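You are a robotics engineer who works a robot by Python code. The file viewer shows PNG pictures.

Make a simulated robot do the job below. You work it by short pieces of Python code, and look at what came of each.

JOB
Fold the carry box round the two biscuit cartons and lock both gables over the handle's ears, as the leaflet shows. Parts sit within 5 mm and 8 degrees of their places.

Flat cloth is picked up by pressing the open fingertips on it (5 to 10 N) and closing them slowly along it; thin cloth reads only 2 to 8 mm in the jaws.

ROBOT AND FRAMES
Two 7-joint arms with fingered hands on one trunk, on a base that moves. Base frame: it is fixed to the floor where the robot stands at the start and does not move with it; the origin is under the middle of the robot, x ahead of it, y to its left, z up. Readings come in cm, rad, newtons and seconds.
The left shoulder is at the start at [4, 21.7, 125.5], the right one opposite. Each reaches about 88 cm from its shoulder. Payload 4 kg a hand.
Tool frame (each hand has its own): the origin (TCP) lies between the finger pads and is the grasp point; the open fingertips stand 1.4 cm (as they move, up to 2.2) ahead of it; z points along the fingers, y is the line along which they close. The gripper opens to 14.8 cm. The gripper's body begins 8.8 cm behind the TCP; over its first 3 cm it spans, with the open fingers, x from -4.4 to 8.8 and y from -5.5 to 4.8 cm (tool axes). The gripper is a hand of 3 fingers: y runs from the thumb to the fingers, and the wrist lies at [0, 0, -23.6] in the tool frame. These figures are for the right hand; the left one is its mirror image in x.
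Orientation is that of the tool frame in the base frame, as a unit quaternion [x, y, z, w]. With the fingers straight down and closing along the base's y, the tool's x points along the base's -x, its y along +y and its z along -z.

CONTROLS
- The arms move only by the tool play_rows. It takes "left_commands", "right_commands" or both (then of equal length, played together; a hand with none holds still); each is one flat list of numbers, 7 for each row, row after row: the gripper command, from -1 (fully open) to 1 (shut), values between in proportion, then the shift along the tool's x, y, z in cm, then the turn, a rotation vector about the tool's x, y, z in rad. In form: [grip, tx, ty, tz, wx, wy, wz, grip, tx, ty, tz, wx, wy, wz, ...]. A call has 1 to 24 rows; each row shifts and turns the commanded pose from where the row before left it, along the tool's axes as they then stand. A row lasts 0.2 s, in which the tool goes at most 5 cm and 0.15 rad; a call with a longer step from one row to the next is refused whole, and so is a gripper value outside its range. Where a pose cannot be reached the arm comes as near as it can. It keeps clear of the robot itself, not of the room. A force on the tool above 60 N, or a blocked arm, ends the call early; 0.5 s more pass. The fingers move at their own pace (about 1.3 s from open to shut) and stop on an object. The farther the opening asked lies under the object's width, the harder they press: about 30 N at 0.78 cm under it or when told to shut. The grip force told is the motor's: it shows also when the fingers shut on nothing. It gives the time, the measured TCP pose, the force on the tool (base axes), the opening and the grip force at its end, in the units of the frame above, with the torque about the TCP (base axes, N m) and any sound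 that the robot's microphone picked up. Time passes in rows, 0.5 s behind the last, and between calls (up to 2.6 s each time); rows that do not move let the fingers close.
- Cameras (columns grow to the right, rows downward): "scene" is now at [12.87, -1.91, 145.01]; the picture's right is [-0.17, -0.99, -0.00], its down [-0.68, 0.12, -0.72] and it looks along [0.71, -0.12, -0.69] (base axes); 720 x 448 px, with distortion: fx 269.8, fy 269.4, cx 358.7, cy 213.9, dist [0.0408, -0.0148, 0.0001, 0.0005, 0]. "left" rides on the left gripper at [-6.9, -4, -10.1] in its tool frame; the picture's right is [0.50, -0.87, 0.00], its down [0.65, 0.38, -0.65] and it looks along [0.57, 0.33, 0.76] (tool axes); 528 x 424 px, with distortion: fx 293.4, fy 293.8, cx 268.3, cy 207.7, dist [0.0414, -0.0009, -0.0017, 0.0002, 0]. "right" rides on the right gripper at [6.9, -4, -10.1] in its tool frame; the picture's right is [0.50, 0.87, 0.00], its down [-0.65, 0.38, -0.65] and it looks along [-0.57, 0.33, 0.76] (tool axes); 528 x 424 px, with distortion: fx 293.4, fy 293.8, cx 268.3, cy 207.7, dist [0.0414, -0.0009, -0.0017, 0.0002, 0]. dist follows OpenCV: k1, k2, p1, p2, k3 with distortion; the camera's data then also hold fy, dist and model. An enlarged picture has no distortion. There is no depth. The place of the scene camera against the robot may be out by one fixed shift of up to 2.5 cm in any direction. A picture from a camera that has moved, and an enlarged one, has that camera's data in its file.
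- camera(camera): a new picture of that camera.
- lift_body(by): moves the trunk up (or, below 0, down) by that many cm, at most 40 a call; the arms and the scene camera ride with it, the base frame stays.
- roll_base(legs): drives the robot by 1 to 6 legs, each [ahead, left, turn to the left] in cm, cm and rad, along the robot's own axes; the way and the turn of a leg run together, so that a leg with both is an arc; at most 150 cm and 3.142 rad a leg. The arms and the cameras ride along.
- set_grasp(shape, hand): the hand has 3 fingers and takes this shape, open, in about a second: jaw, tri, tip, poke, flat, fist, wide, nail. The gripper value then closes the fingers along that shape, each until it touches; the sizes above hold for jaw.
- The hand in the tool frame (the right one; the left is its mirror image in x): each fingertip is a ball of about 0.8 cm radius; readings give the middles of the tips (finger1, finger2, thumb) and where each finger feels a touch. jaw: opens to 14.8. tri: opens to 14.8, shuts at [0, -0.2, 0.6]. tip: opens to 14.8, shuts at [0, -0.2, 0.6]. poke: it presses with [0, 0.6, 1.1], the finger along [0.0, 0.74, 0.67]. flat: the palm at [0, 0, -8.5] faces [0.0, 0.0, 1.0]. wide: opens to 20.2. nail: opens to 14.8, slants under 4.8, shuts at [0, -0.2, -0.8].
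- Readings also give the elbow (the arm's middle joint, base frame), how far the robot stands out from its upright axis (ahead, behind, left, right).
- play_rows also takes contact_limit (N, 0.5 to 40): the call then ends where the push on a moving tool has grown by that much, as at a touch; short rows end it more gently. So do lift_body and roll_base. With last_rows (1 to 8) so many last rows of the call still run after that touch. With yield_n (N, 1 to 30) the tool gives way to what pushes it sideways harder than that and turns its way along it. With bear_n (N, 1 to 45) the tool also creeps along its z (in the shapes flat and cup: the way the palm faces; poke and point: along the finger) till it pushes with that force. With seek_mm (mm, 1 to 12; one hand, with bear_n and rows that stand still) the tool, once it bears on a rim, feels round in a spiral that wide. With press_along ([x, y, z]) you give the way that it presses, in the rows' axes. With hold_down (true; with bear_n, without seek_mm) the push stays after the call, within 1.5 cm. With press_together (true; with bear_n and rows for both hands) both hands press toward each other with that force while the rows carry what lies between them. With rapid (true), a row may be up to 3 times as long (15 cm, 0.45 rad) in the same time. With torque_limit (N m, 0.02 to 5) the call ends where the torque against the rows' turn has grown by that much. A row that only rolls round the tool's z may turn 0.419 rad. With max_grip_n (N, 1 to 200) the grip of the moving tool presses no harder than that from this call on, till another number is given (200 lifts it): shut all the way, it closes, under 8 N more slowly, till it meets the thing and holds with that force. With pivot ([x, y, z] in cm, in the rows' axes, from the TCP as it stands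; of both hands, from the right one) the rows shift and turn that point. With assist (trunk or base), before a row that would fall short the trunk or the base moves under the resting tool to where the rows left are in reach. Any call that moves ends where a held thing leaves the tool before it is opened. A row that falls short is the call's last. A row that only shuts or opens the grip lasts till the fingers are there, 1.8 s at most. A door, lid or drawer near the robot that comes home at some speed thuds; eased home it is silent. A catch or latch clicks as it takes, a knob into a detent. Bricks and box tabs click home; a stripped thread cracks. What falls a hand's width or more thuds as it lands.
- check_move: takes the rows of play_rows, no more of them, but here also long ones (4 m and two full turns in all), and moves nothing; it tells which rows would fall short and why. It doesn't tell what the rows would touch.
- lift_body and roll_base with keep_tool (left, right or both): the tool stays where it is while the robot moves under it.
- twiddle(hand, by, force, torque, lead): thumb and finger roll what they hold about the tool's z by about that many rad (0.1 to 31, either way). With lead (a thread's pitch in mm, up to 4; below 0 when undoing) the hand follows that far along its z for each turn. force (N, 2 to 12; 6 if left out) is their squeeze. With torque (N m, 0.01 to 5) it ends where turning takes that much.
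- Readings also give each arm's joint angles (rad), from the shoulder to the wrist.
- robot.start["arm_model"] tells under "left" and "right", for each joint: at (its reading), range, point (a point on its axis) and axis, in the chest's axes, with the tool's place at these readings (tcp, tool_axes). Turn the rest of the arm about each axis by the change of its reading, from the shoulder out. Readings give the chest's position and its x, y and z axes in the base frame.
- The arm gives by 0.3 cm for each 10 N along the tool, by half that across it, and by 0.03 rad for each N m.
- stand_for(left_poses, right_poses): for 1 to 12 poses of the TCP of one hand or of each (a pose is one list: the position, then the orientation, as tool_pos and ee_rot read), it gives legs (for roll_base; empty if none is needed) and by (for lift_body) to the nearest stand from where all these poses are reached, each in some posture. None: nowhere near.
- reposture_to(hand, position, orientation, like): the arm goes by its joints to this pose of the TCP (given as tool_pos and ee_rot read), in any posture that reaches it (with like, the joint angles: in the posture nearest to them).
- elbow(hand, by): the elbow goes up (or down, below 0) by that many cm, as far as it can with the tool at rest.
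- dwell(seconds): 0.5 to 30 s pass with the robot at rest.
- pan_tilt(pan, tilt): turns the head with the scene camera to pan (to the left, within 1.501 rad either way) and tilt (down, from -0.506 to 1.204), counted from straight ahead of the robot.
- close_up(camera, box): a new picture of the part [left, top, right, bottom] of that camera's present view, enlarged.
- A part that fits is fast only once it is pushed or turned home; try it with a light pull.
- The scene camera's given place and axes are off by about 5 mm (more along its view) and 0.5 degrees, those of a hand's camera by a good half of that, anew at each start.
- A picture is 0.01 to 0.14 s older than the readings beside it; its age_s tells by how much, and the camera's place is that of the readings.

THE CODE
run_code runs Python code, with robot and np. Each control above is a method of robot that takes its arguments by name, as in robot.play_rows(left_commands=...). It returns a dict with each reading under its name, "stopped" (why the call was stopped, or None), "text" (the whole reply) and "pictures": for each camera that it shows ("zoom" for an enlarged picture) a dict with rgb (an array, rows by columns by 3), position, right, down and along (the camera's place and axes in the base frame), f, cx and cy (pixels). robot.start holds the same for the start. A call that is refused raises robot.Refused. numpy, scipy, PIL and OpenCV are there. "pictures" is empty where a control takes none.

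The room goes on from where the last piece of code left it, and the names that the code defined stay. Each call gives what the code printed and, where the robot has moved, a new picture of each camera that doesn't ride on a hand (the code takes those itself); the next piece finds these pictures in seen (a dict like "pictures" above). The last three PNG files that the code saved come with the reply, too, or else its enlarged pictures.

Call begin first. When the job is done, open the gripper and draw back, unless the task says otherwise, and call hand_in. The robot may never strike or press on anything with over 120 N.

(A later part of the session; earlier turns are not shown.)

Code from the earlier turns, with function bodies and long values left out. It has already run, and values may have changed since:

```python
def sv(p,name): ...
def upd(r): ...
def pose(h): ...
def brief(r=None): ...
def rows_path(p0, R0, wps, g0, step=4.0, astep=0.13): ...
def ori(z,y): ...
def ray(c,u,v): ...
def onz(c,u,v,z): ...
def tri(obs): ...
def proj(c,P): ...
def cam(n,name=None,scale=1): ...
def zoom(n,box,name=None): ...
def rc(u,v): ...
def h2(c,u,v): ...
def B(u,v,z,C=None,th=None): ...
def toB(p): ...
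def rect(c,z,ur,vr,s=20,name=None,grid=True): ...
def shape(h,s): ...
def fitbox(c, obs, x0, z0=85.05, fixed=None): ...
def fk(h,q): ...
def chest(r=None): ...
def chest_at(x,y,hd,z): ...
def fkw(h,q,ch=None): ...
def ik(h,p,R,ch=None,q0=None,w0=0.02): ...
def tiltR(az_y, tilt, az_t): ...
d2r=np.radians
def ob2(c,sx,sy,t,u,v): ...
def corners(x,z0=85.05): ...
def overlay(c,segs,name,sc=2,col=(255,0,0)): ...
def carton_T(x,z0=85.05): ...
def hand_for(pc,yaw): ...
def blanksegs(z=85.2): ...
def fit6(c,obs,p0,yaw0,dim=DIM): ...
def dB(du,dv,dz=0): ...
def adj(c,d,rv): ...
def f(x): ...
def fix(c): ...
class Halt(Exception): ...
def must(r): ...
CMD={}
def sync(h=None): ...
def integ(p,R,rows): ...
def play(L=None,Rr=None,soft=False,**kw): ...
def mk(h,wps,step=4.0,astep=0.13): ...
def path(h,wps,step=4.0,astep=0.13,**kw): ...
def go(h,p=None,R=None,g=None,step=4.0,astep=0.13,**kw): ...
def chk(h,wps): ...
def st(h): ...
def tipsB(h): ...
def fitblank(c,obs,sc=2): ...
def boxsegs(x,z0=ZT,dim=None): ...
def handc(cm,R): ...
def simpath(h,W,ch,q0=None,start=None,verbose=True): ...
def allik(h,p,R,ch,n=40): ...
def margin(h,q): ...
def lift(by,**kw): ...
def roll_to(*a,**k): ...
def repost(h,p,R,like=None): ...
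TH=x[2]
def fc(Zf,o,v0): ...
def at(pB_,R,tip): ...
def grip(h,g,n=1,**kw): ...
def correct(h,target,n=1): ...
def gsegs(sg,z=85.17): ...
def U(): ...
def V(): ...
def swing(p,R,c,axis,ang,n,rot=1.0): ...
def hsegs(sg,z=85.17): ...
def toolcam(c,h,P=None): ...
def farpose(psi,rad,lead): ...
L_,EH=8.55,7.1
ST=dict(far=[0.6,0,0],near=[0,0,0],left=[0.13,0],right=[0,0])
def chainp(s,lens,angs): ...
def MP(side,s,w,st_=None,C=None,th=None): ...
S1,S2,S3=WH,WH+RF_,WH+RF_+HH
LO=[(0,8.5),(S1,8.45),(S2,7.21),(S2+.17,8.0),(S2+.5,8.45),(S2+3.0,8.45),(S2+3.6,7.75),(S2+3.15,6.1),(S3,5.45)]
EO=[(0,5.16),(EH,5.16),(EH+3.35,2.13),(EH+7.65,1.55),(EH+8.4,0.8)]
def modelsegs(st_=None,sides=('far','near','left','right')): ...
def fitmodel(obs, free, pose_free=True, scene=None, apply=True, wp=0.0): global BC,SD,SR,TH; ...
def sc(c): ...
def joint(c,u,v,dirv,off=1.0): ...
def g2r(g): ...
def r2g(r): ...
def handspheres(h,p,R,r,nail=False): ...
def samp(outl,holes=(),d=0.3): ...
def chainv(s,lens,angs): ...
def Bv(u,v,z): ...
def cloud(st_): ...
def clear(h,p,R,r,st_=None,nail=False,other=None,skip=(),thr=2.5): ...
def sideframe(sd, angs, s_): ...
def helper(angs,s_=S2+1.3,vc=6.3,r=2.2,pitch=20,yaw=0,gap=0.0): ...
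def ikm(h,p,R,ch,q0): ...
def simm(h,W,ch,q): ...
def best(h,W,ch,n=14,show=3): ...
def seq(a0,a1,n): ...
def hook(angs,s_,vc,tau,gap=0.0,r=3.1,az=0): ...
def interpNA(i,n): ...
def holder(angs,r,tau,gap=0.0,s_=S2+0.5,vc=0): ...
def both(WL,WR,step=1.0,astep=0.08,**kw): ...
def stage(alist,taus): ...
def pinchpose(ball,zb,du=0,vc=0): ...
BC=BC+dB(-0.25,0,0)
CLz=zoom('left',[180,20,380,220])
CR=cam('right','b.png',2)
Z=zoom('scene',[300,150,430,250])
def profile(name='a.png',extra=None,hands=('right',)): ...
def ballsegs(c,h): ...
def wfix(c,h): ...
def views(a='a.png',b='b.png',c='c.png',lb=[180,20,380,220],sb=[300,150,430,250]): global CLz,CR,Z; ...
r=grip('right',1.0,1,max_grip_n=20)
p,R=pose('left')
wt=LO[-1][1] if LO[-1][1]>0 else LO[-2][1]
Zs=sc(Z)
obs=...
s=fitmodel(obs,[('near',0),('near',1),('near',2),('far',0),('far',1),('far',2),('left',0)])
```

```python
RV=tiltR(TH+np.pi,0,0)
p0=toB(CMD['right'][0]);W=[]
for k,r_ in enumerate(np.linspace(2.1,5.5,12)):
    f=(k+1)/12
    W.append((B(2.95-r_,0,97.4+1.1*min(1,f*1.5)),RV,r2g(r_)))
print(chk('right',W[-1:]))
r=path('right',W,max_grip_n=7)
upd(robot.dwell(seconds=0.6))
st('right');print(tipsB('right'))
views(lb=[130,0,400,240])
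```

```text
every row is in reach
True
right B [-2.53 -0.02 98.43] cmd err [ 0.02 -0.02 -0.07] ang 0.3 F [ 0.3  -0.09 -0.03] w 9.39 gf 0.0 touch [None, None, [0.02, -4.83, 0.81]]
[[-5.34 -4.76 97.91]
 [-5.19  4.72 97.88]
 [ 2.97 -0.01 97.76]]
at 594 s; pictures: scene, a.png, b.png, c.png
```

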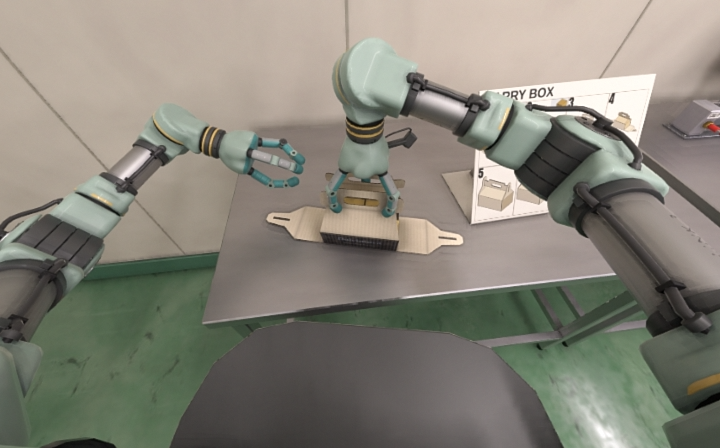

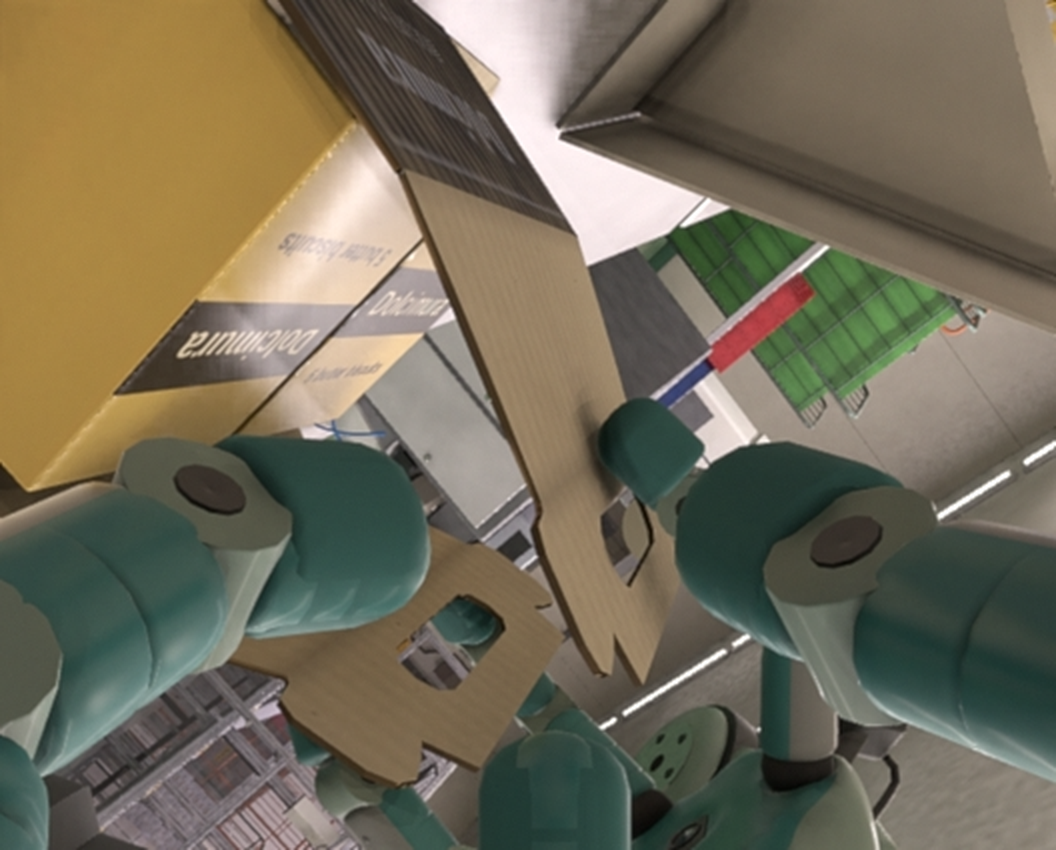

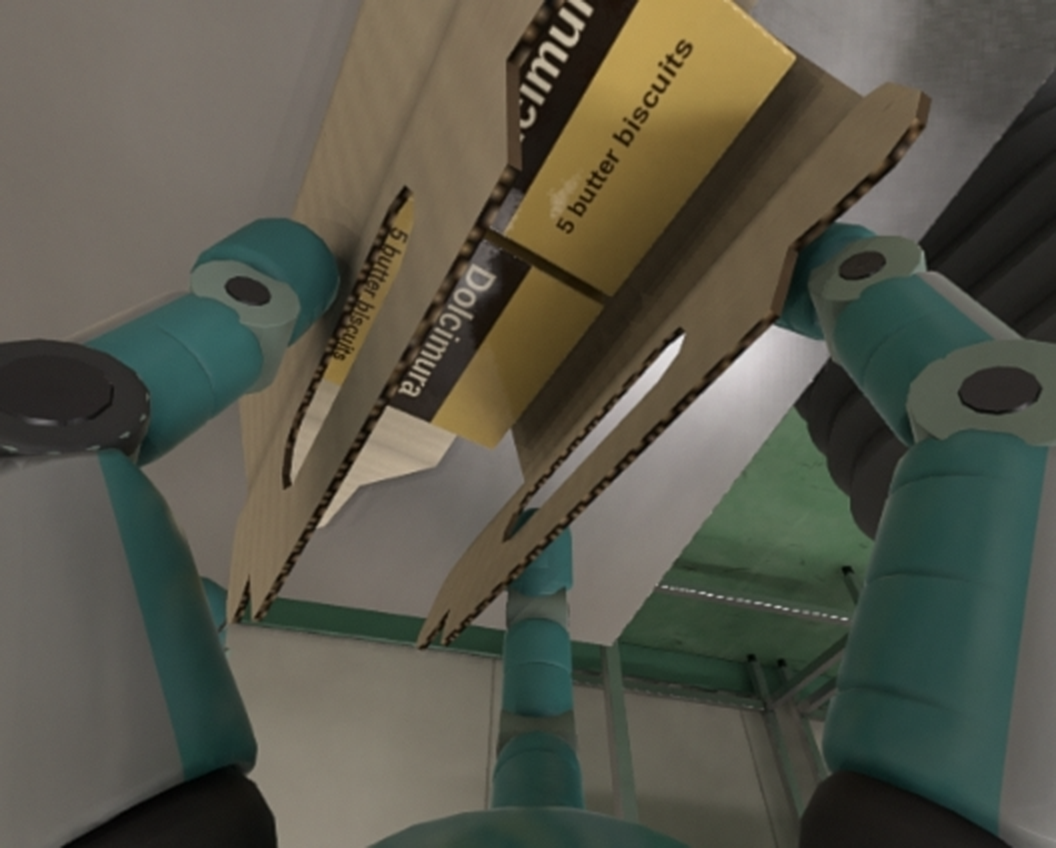

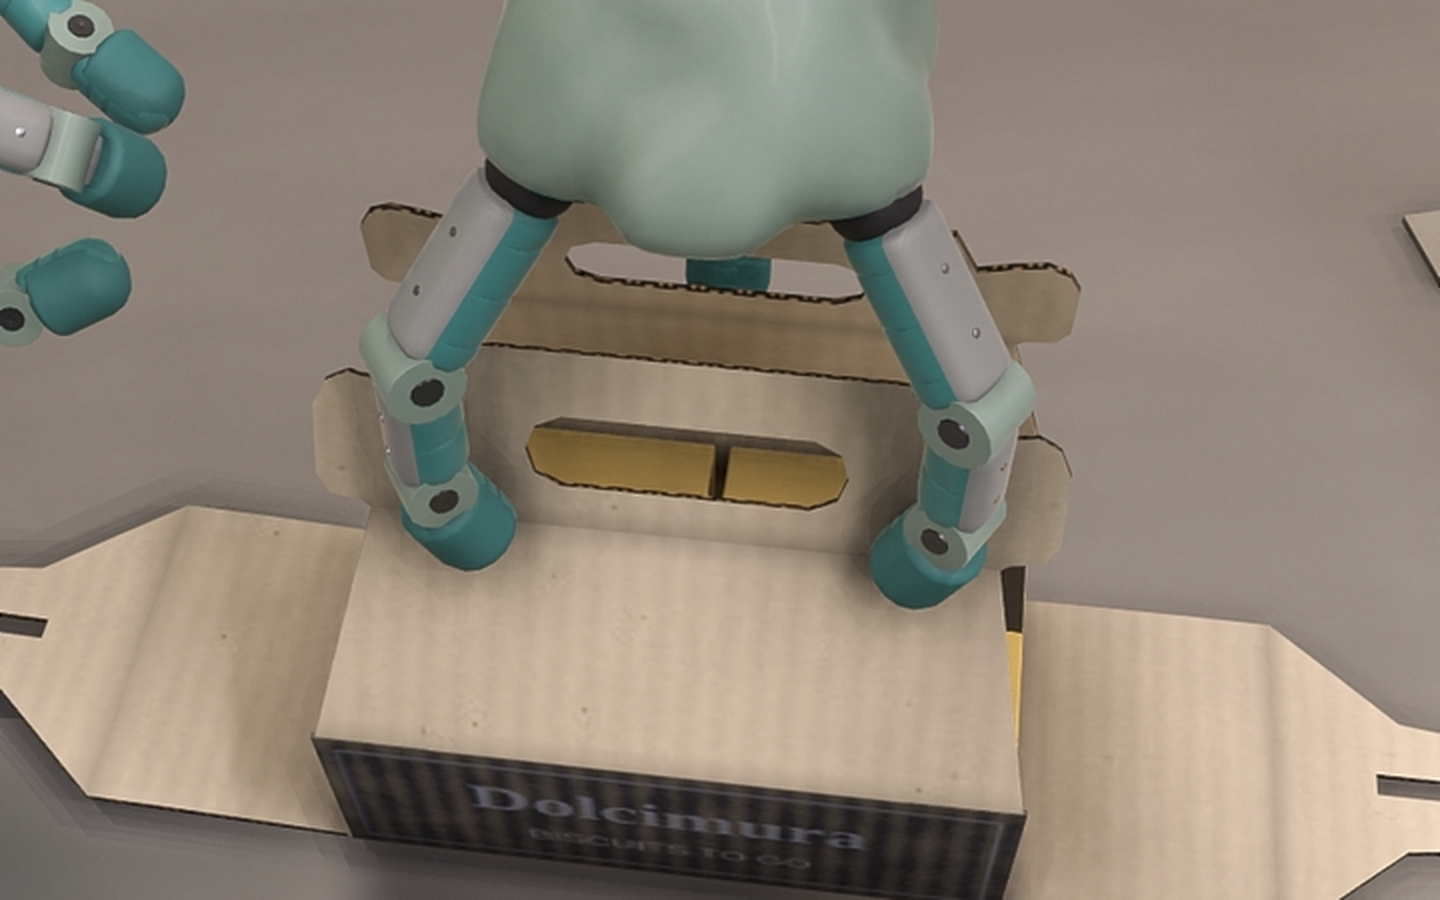

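```python
Zs=sc(Z)
obs=[(Zs,'near',0,8.5,353,836),(Zs,'near',S1,8.45,313,736),(Zs,'near',S1,-8.45,1027,815),(Zs,'near',S2,-7.2,1001,570),(Zs,'near',S2,7.2,371,506),
(Zs,'near',S2+2.03,3.55,527,449),(Zs,'near',S2+2.03,-3.55,848,479),
(Zs,'far',S3,-wt,958,232),(Zs,'far',16.12,-6.1,977,267),(Zs,'left',EH,5.16,188,506),(Zs,'left',EH,-5.16,89,796),(Zs,'right',EH,5.16,1268,625),(Zs,'right',EH+2.68,0.34,1378,773),(Zs,'left',EH+2.68,0.34,48,620),
(CLz,'far',S1,8.45,402,171),(CLz,'far',S1,-8.45,576,236),(CLz,'far',S2,7.2,538,508),(CLz,'far',S3,wt,641,683),(CLz,'near',S3,wt,475,770),(CLz,'near',S3,-wt,563,634),(CLz,'near',S2,7.2,285,680),
(CR,'far',S3,-wt,516,168),(CR,'far',S3,wt,257,621),(CR,'near',S3,-wt,776,316),(CR,'near',S3,wt,445,645)]
s=fitmodel(obs,[('near',0),('near',1),('near',2),('far',0),('far',1),('far',2),('left',0)],scene=True)
print(np.round(s.fun[:2*len(obs)].reshape(-1,2),1).tolist())
for sd in('near','far'): print(sd,[toB(MP(sd,x,0))[[0,2]] for x in (S1,S2,S3)])
print(tipsB('right'),toB(CMD['right'][0]))
profile('a.png');overlay(fix(Z),modelsegs(),'b.png');overlay(CLz,modelsegs(),'c.png')
```

```text
dpose [-0.85  0.53] -2.11 TH -13.38 {'far': [90.7, 20.9, -5.1], 'near': [74.9, 47.3, -17.2], 'left': [3.8, 0.0], 'right': [0.0, 0.0]} res 4.2 ('scene', array([-0.5 ,  0.93, -1.08]), array([ 0.21,  1.45, -1.24]))
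[[0.7, -0.5], [-0.3, 2.7], [-0.7, 1.6], [-0.1, -0.8], [0.4, -0.1], [0.9, -1.3], [-1.2, -1.0], [-0.8, 0.2], [1.8, -0.4], [-0.3, -0.3], [-0.3, -0.1], [0.7, -0.3], [-1.4, 0.3], [0.7, 0.2], [2.0, -0.2], [1.0, 0.3], [-0.2, 1.3], [-2.0, 4.2], [0.8, 0.2], [-0.6, 2.0], [-0.5, -0.6], [0.1, -1.3], [-1.8, 3.3], [1.0, -1.4], [-2.0, 2.5]]
near [array([-6.97, 91.89]), array([-3.78, 96.96]), array([ -2.61, 101.32])]
far [array([ 5.07, 92.13]), array([ 2.86, 97.7 ]), array([  1.57, 102.03])]
[[-4.29 -5.45 97.91]
 [-4.49  4.03 97.88]
 [ 3.84 -0.4  97.76]] [-1.68 -0.59 98.5 ]
at 594 s; pictures: a.png, b.png, c.png
```

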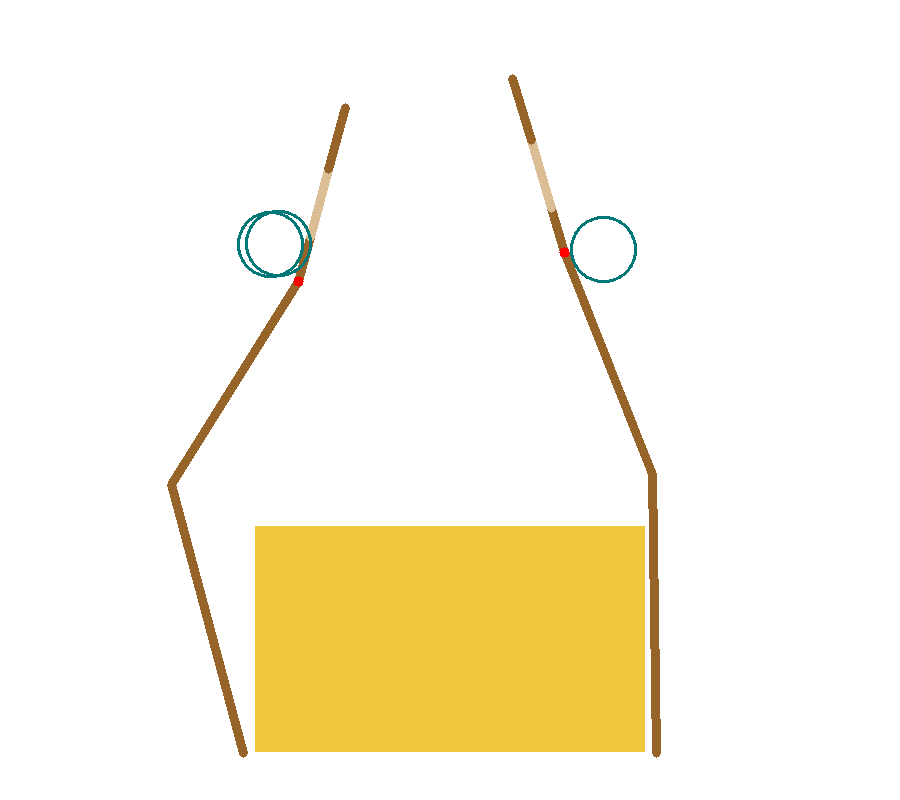

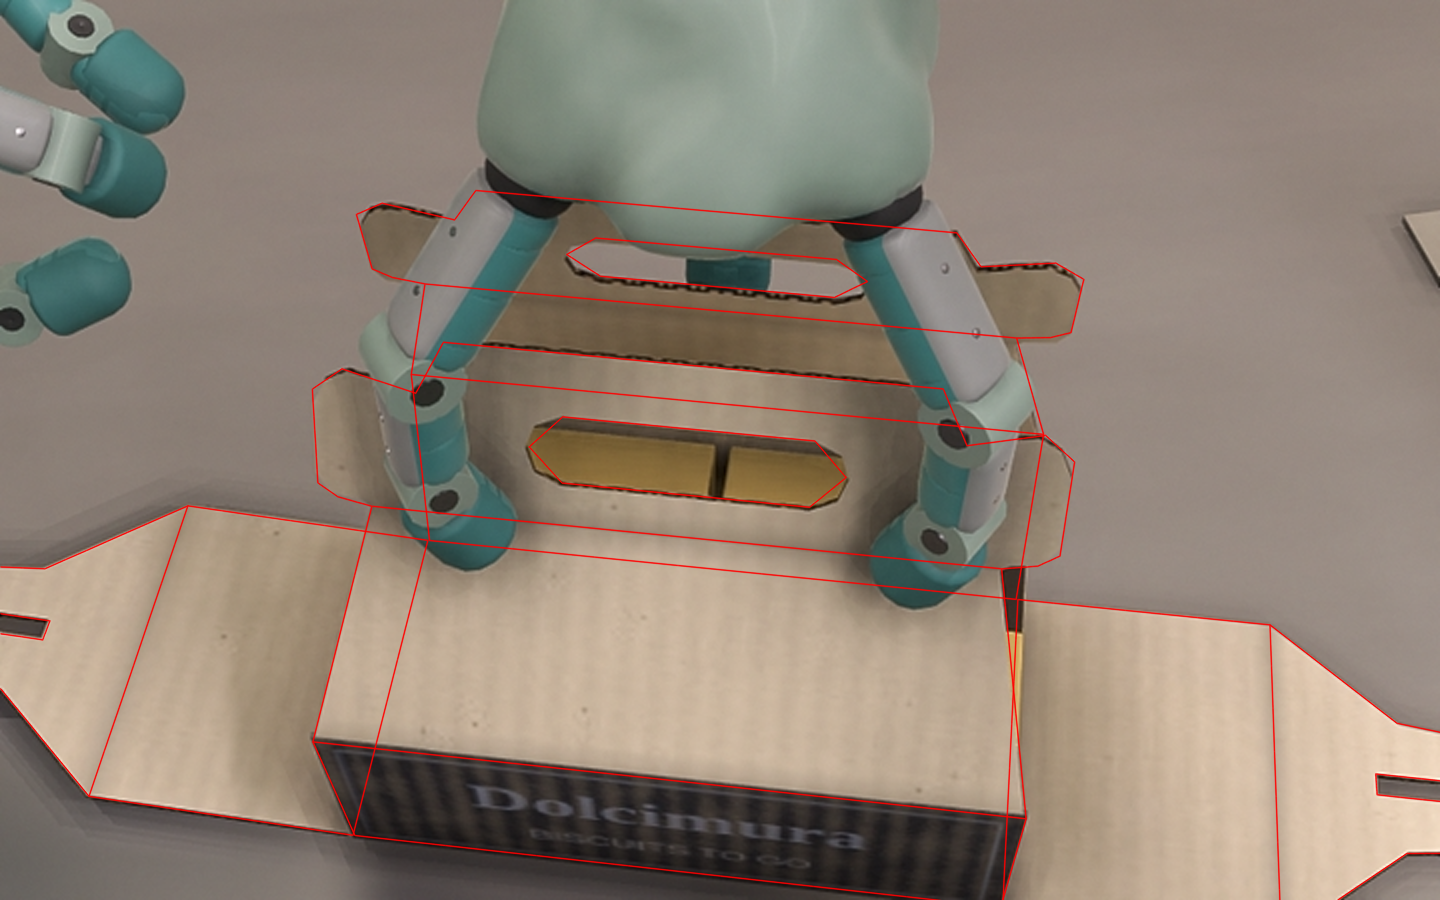

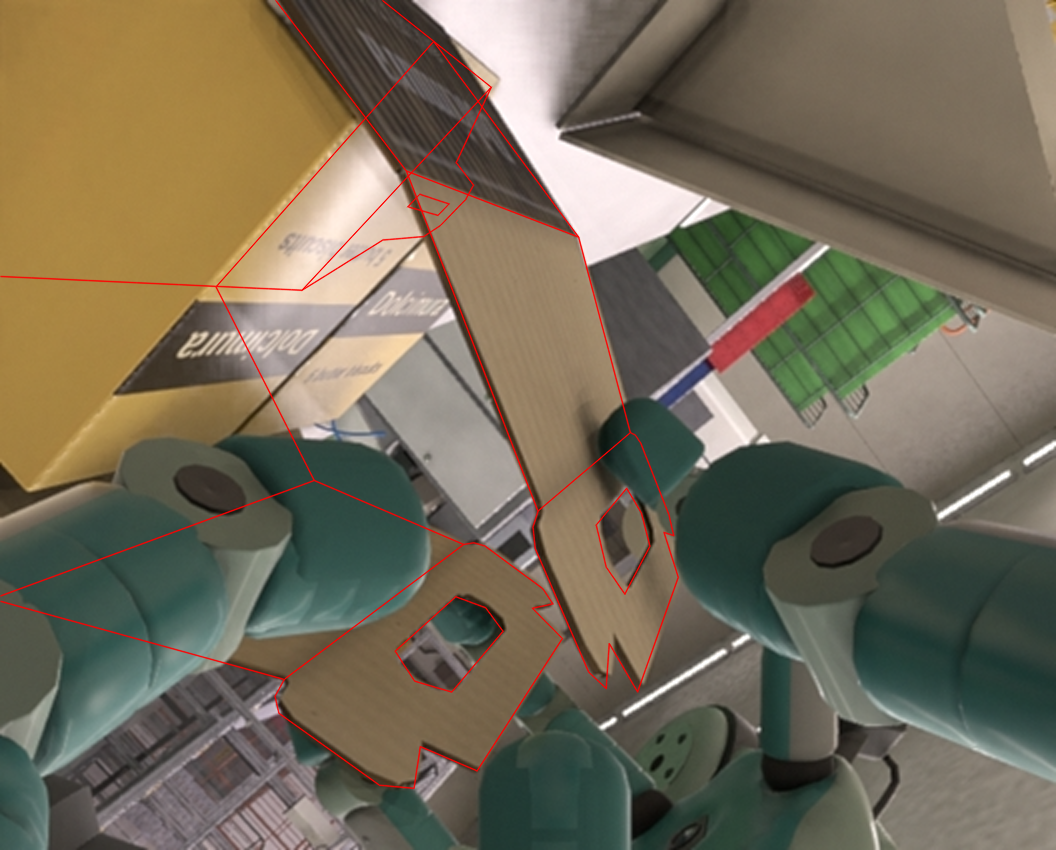

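```python
def tripod(angs,h_=1.7,vc=5.6,r=1.2,pitch=22,back=0.0,sd='far'):
    p,n,t=sideframe(sd,angs,S2+h_);p=p+[0,0,0.05]+V()*vc
    z=-V()*np.cos(d2r(pitch))-t*np.sin(d2r(pitch));R=ori(z,-n)
    return p-R.apply([0,-r/4,0.6])+V()*back,R
A0=np.array(ST['far']);A1=d2r(np.array([90,58,-61.]))
oth=('right',*pose('right'),5.5)
for back in(8,5,3,1.5,0):
    p,R=tripod(A0,r=2.4,back=back);print(back,toB(p),clear('left',p,R,2.4,other=oth))
for f in np.linspace(0,1,5):
    a=A0+(A1-A0)*f;st_=dict(ST);st_['far']=list(a);p,R=tripod(a);print(f,toB(p),clear('left',p,R,1.2,st_,other=oth),clear('right',*pose('right'),5.5,st_))
W=[tripod(A0,r=2.4,back=8),tripod(A0,r=2.4)]+[tripod(A0+(A1-A0)*f) for f in(0.5,1)]
print(chk('left',W))
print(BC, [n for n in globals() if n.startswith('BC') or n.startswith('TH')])
```

```text
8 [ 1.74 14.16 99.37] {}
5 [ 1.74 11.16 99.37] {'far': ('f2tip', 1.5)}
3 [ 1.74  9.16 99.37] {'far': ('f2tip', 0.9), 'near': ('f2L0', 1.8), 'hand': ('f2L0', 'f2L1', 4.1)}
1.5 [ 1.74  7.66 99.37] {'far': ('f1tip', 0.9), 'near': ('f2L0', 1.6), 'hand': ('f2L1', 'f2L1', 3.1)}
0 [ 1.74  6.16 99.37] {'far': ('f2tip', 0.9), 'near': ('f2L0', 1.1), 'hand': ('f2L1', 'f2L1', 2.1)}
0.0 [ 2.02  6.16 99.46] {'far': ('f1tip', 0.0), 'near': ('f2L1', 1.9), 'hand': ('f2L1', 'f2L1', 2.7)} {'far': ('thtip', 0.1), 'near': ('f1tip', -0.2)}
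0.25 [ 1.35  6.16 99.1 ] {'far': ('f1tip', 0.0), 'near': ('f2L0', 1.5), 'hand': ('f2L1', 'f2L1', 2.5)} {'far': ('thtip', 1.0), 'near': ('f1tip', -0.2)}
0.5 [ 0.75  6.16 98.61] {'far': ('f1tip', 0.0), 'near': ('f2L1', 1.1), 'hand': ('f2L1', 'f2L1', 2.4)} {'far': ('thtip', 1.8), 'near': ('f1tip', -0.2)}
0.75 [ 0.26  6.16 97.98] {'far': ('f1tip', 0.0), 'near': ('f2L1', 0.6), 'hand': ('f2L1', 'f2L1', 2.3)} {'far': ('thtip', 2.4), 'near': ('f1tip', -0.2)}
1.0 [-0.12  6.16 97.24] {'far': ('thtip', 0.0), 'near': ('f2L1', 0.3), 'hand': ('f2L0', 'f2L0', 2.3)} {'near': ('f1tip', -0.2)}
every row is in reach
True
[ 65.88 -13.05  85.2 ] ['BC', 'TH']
at 594 s; pictures: scene
```

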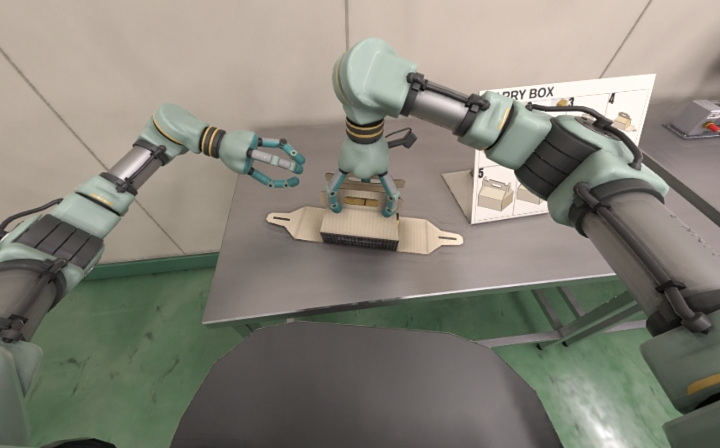

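```python
path('left',[tripod(A0,r=2.4,back=8),tripod(A0,r=2.4,back=3.8)],step=1.5,astep=0.08)
upd(robot.dwell(seconds=0.5));st('left');print(tipsB('left'))
CL=wfix(cam('left'),'left');overlay(CL,modelsegs(sides=('far','near')),'a.png')
CR=wfix(cam('right'),'right');overlay(CR,modelsegs(sides=('far','near')),'b.png')
Z=zoom('scene',[290,140,430,250]);overlay(fix(Z),modelsegs(),'c.png')
```

```text
left B [ 1.67 10.07 99.09] cmd err [-0.06  0.11 -0.28] ang 0.3 F [-0.16  0.15  0.16] w 3.48 gf 0.0 touch None
[[  1.13  10.29  96.46]
 [  0.06   8.83 100.42]
 [  4.15   9.54  99.61]]
at 596 s; pictures: scene, a.png, b.png, c.png
```

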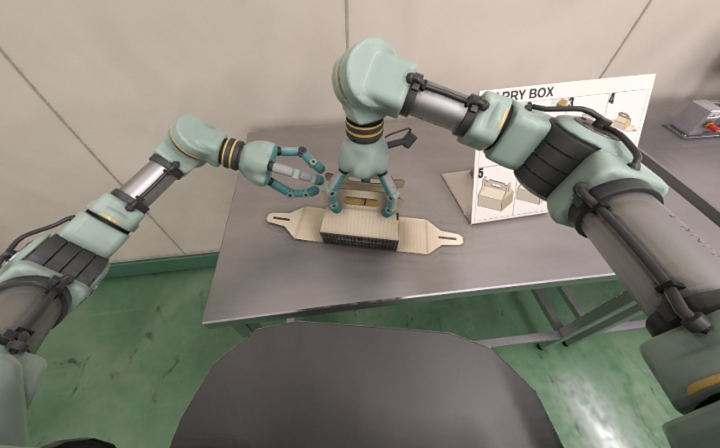

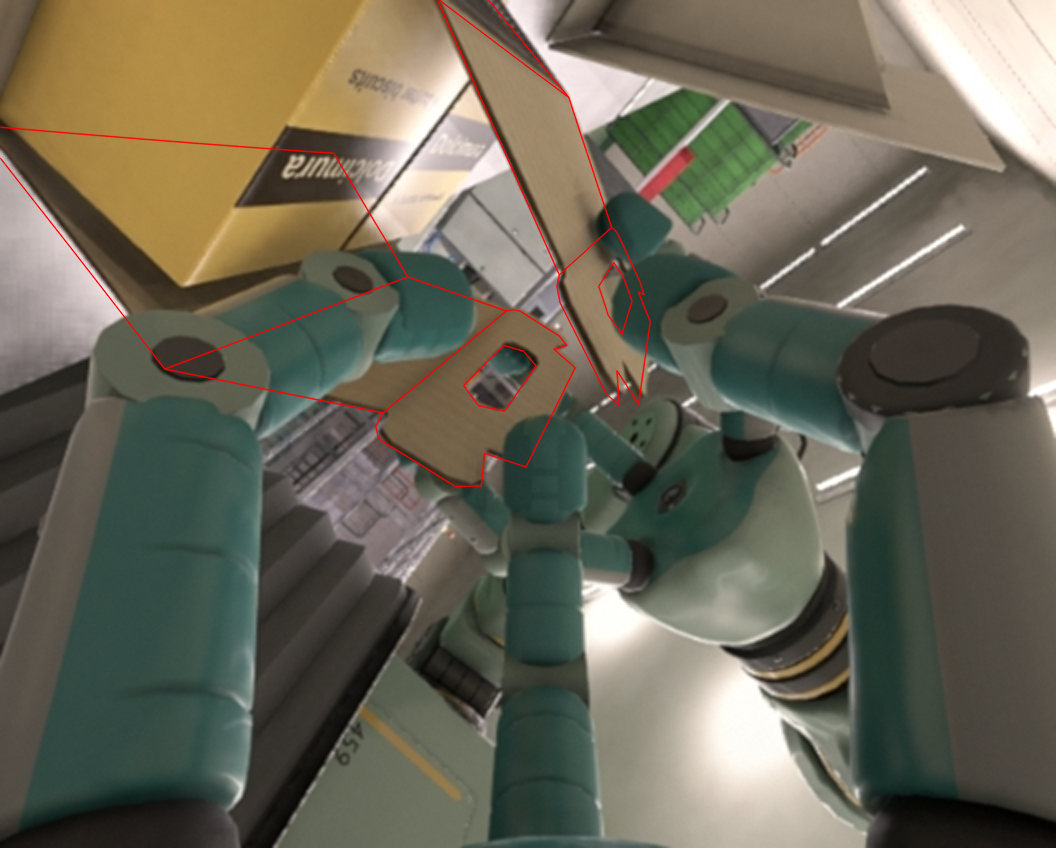

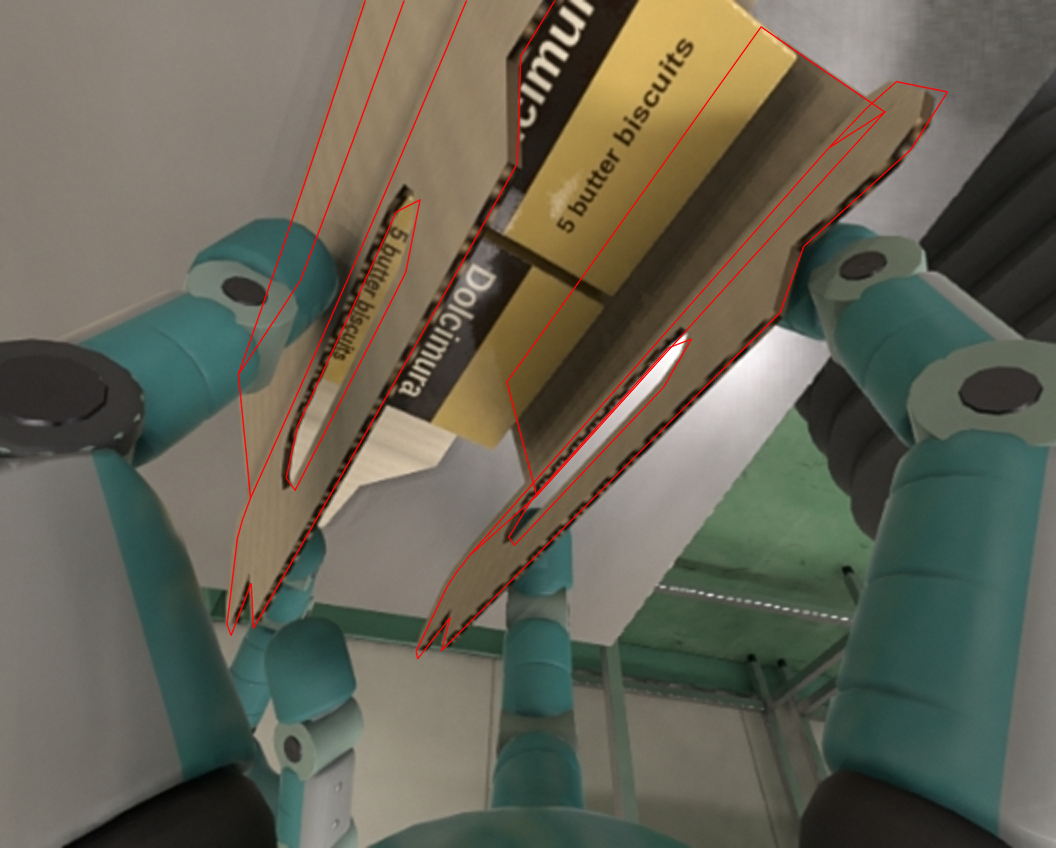

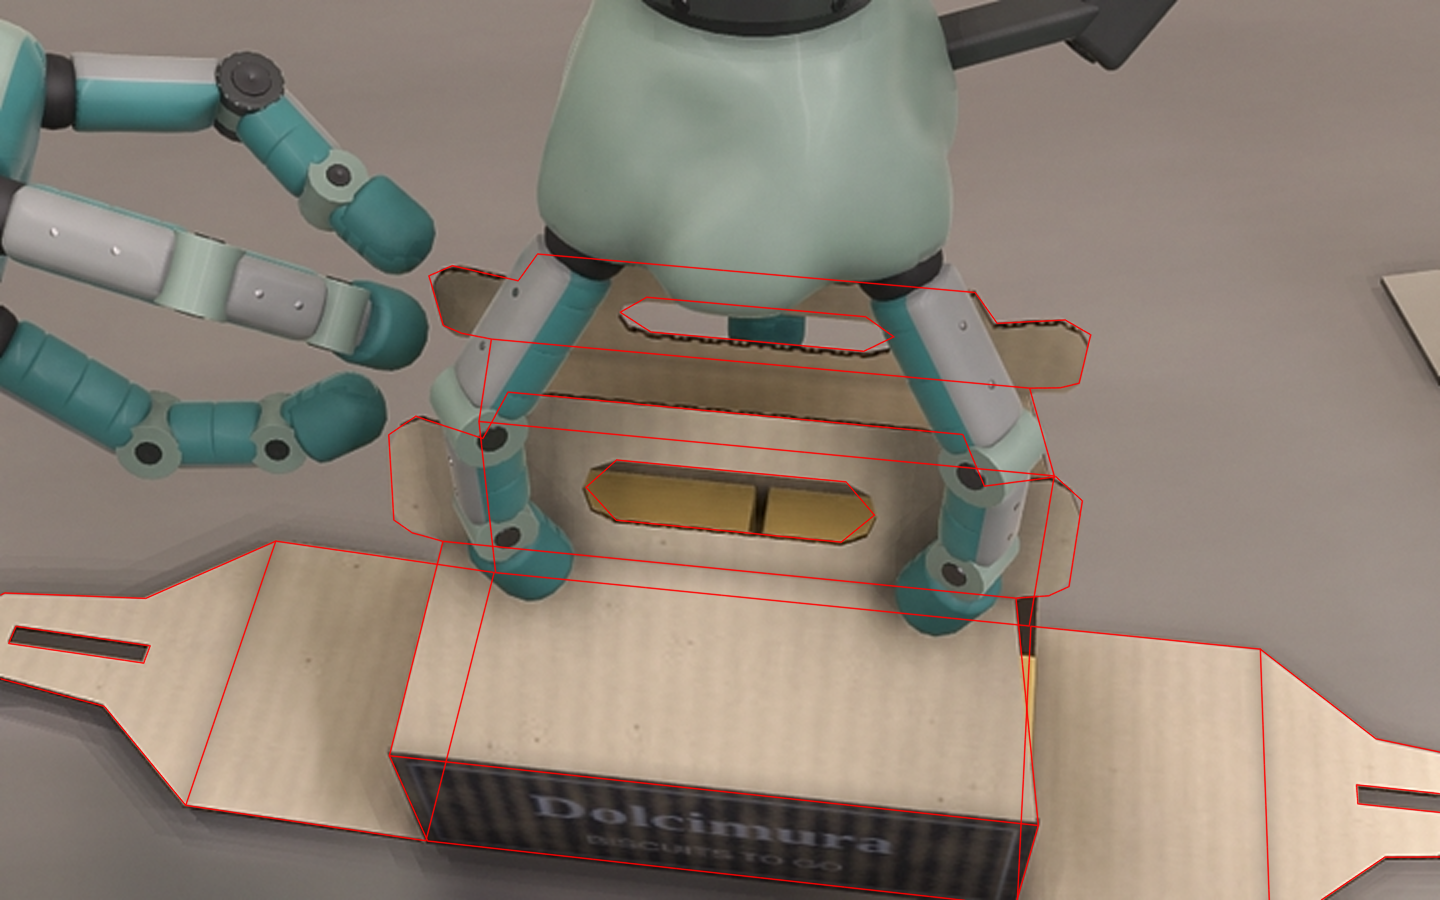

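```python
path('left',[tripod(A0,r=2.0,h_=1.75)],step=0.5,contact_limit=3)
st('left')
path('left',[(*tripod(A0,r=1.2,h_=1.75),0.75)],max_grip_n=22)
grip('left',1.0,1,max_grip_n=22)
upd(robot.dwell(seconds=1.5));st('left');print(tipsB('left'));st('right')
def views2(sb=[290,140,430,250],ov=True):
    global CL,CR,Z
    CL=wfix(cam('left'),'left');CR=wfix(cam('right'),'right');Z=zoom('scene',sb)
    sg=modelsegs() if ov else []
    overlay(CL,sg,'a.png');overlay(CR,sg,'b.png');overlay(fix(Z),sg,'c.png')
views2()
```

```text
left B [ 1.77  6.24 98.99] cmd err [-0.05  0.08 -0.46] ang 0.2 F [-0.3 -0.9  0.9] w 3.48 gf 0.1 touch None
left B [ 1.83  6.17 99.31] cmd err [-0.18  0.01 -0.19] ang 0.2 F [ 0.08 -0.49  0.08] w 0.32 gf 22.1 touch [None, None, [0.02, -0.39, 0.45]]
[[ 1.72  5.92 98.63]
 [ 1.47  5.56 99.47]
 [ 2.62  5.66 99.36]]
right B [-1.66 -0.58 98.4 ] cmd err [ 0.01  0.01 -0.1 ] ang 0.3 F [ 0.27 -0.08  0.03] w 9.32 gf 0.0 touch None
at 602 s; pictures: scene, a.png, b.png, c.png
```

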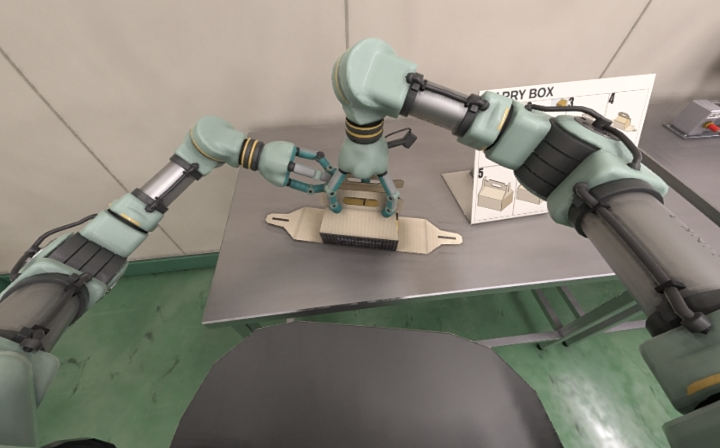

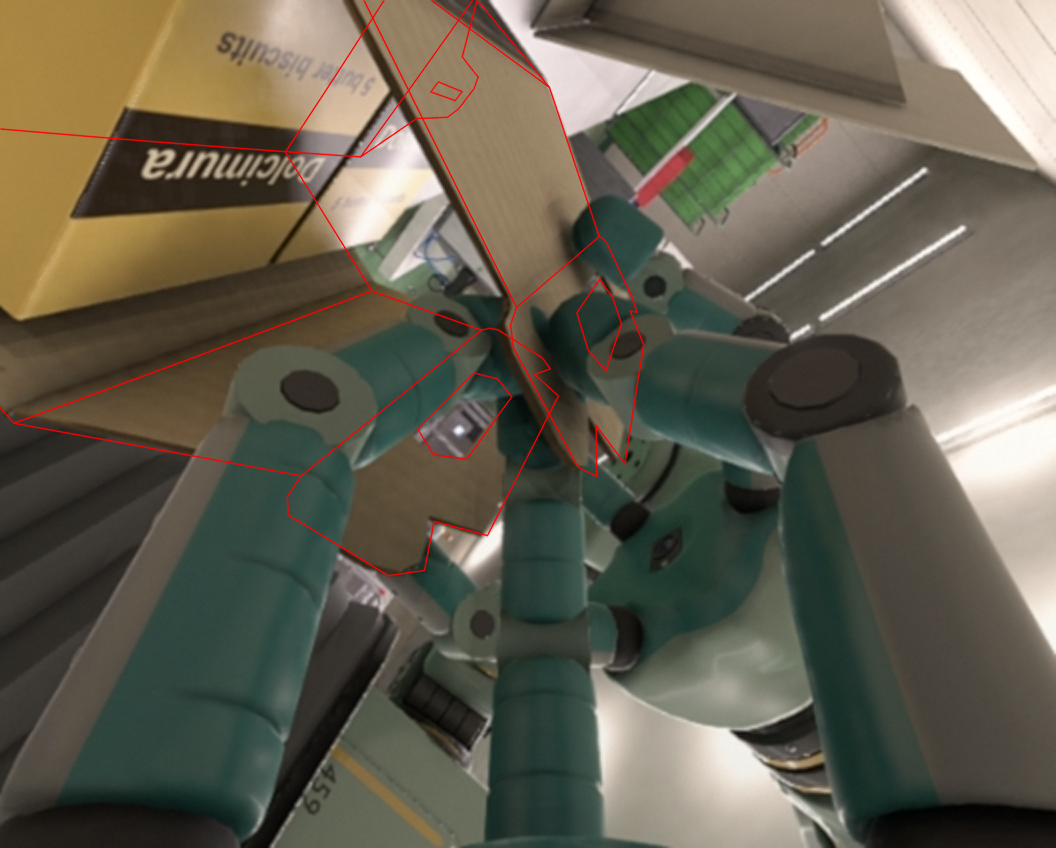

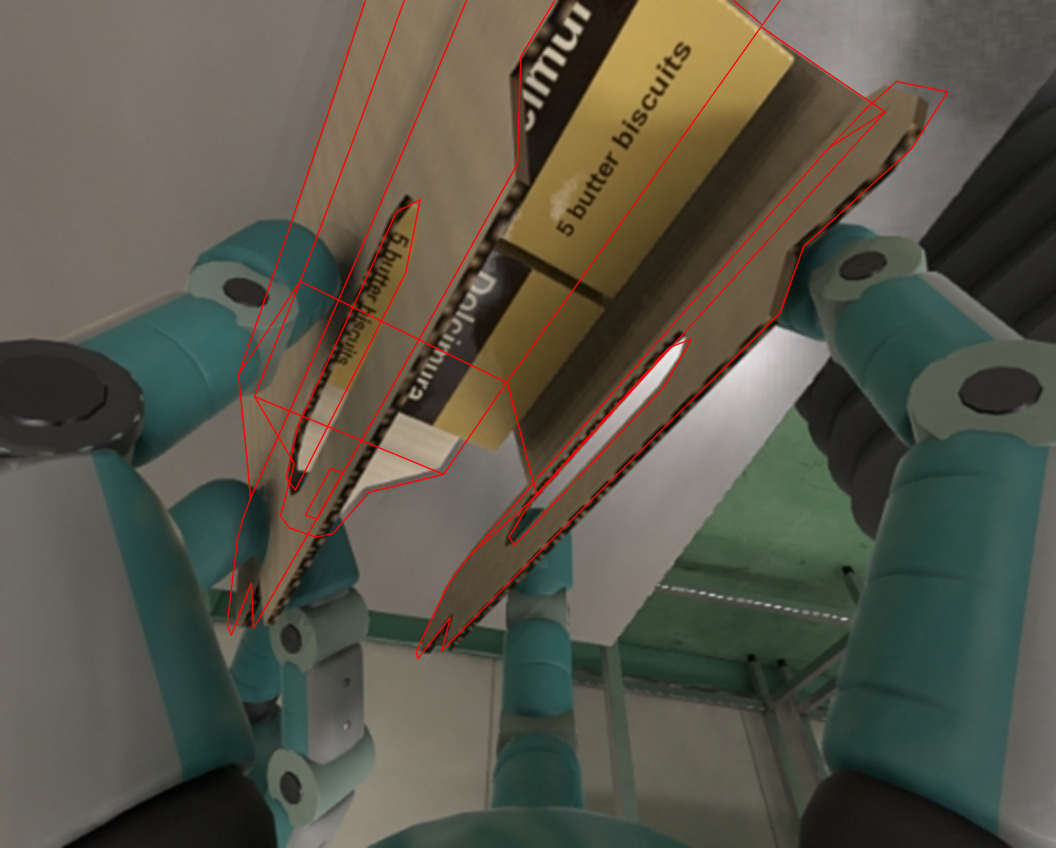

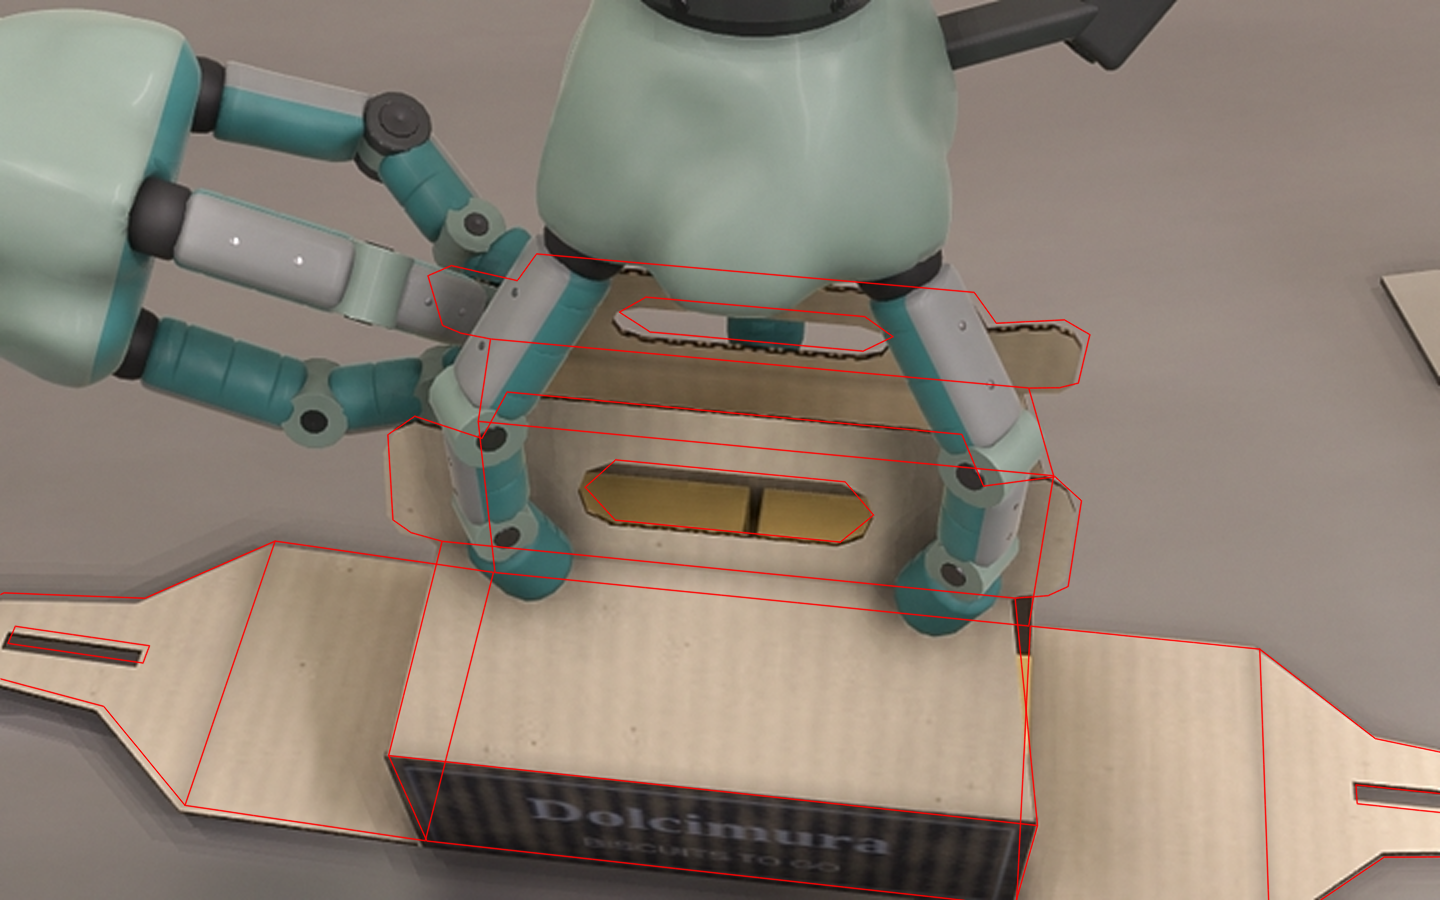

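```python
W=[tripod(A0+(A1-A0)*f,h_=1.75) for f in np.linspace(0.05,0.5,10)]
path('left',W,max_grip_n=30)
r=upd(robot.dwell(seconds=0.6));st('left');print(tipsB('left'),r['left_moment']);st('right')
ST['far']=list(A0+(A1-A0)*0.5)
views2()
```

```text
left B [ 0.49  6.11 98.76] cmd err [-0.26 -0.05  0.1 ] ang 0.4 F [-0.39  1.4   5.86] w 0.37 gf 30.3 touch [None, None, [-0.1, -0.36, 0.54]]
[[ 0.4   5.92 98.1 ]
 [ 0.11  5.51 98.84]
 [ 1.36  5.68 98.6 ]] [-0.02, -0.09, 0.01]
right B [-1.71 -0.57 98.42] cmd err [-0.03  0.02 -0.08] ang 0.3 F [-0.04 -0.49  0.08] w 9.41 gf 0.1 touch None
at 605 s; pictures: scene, a.png, b.png, c.png
```

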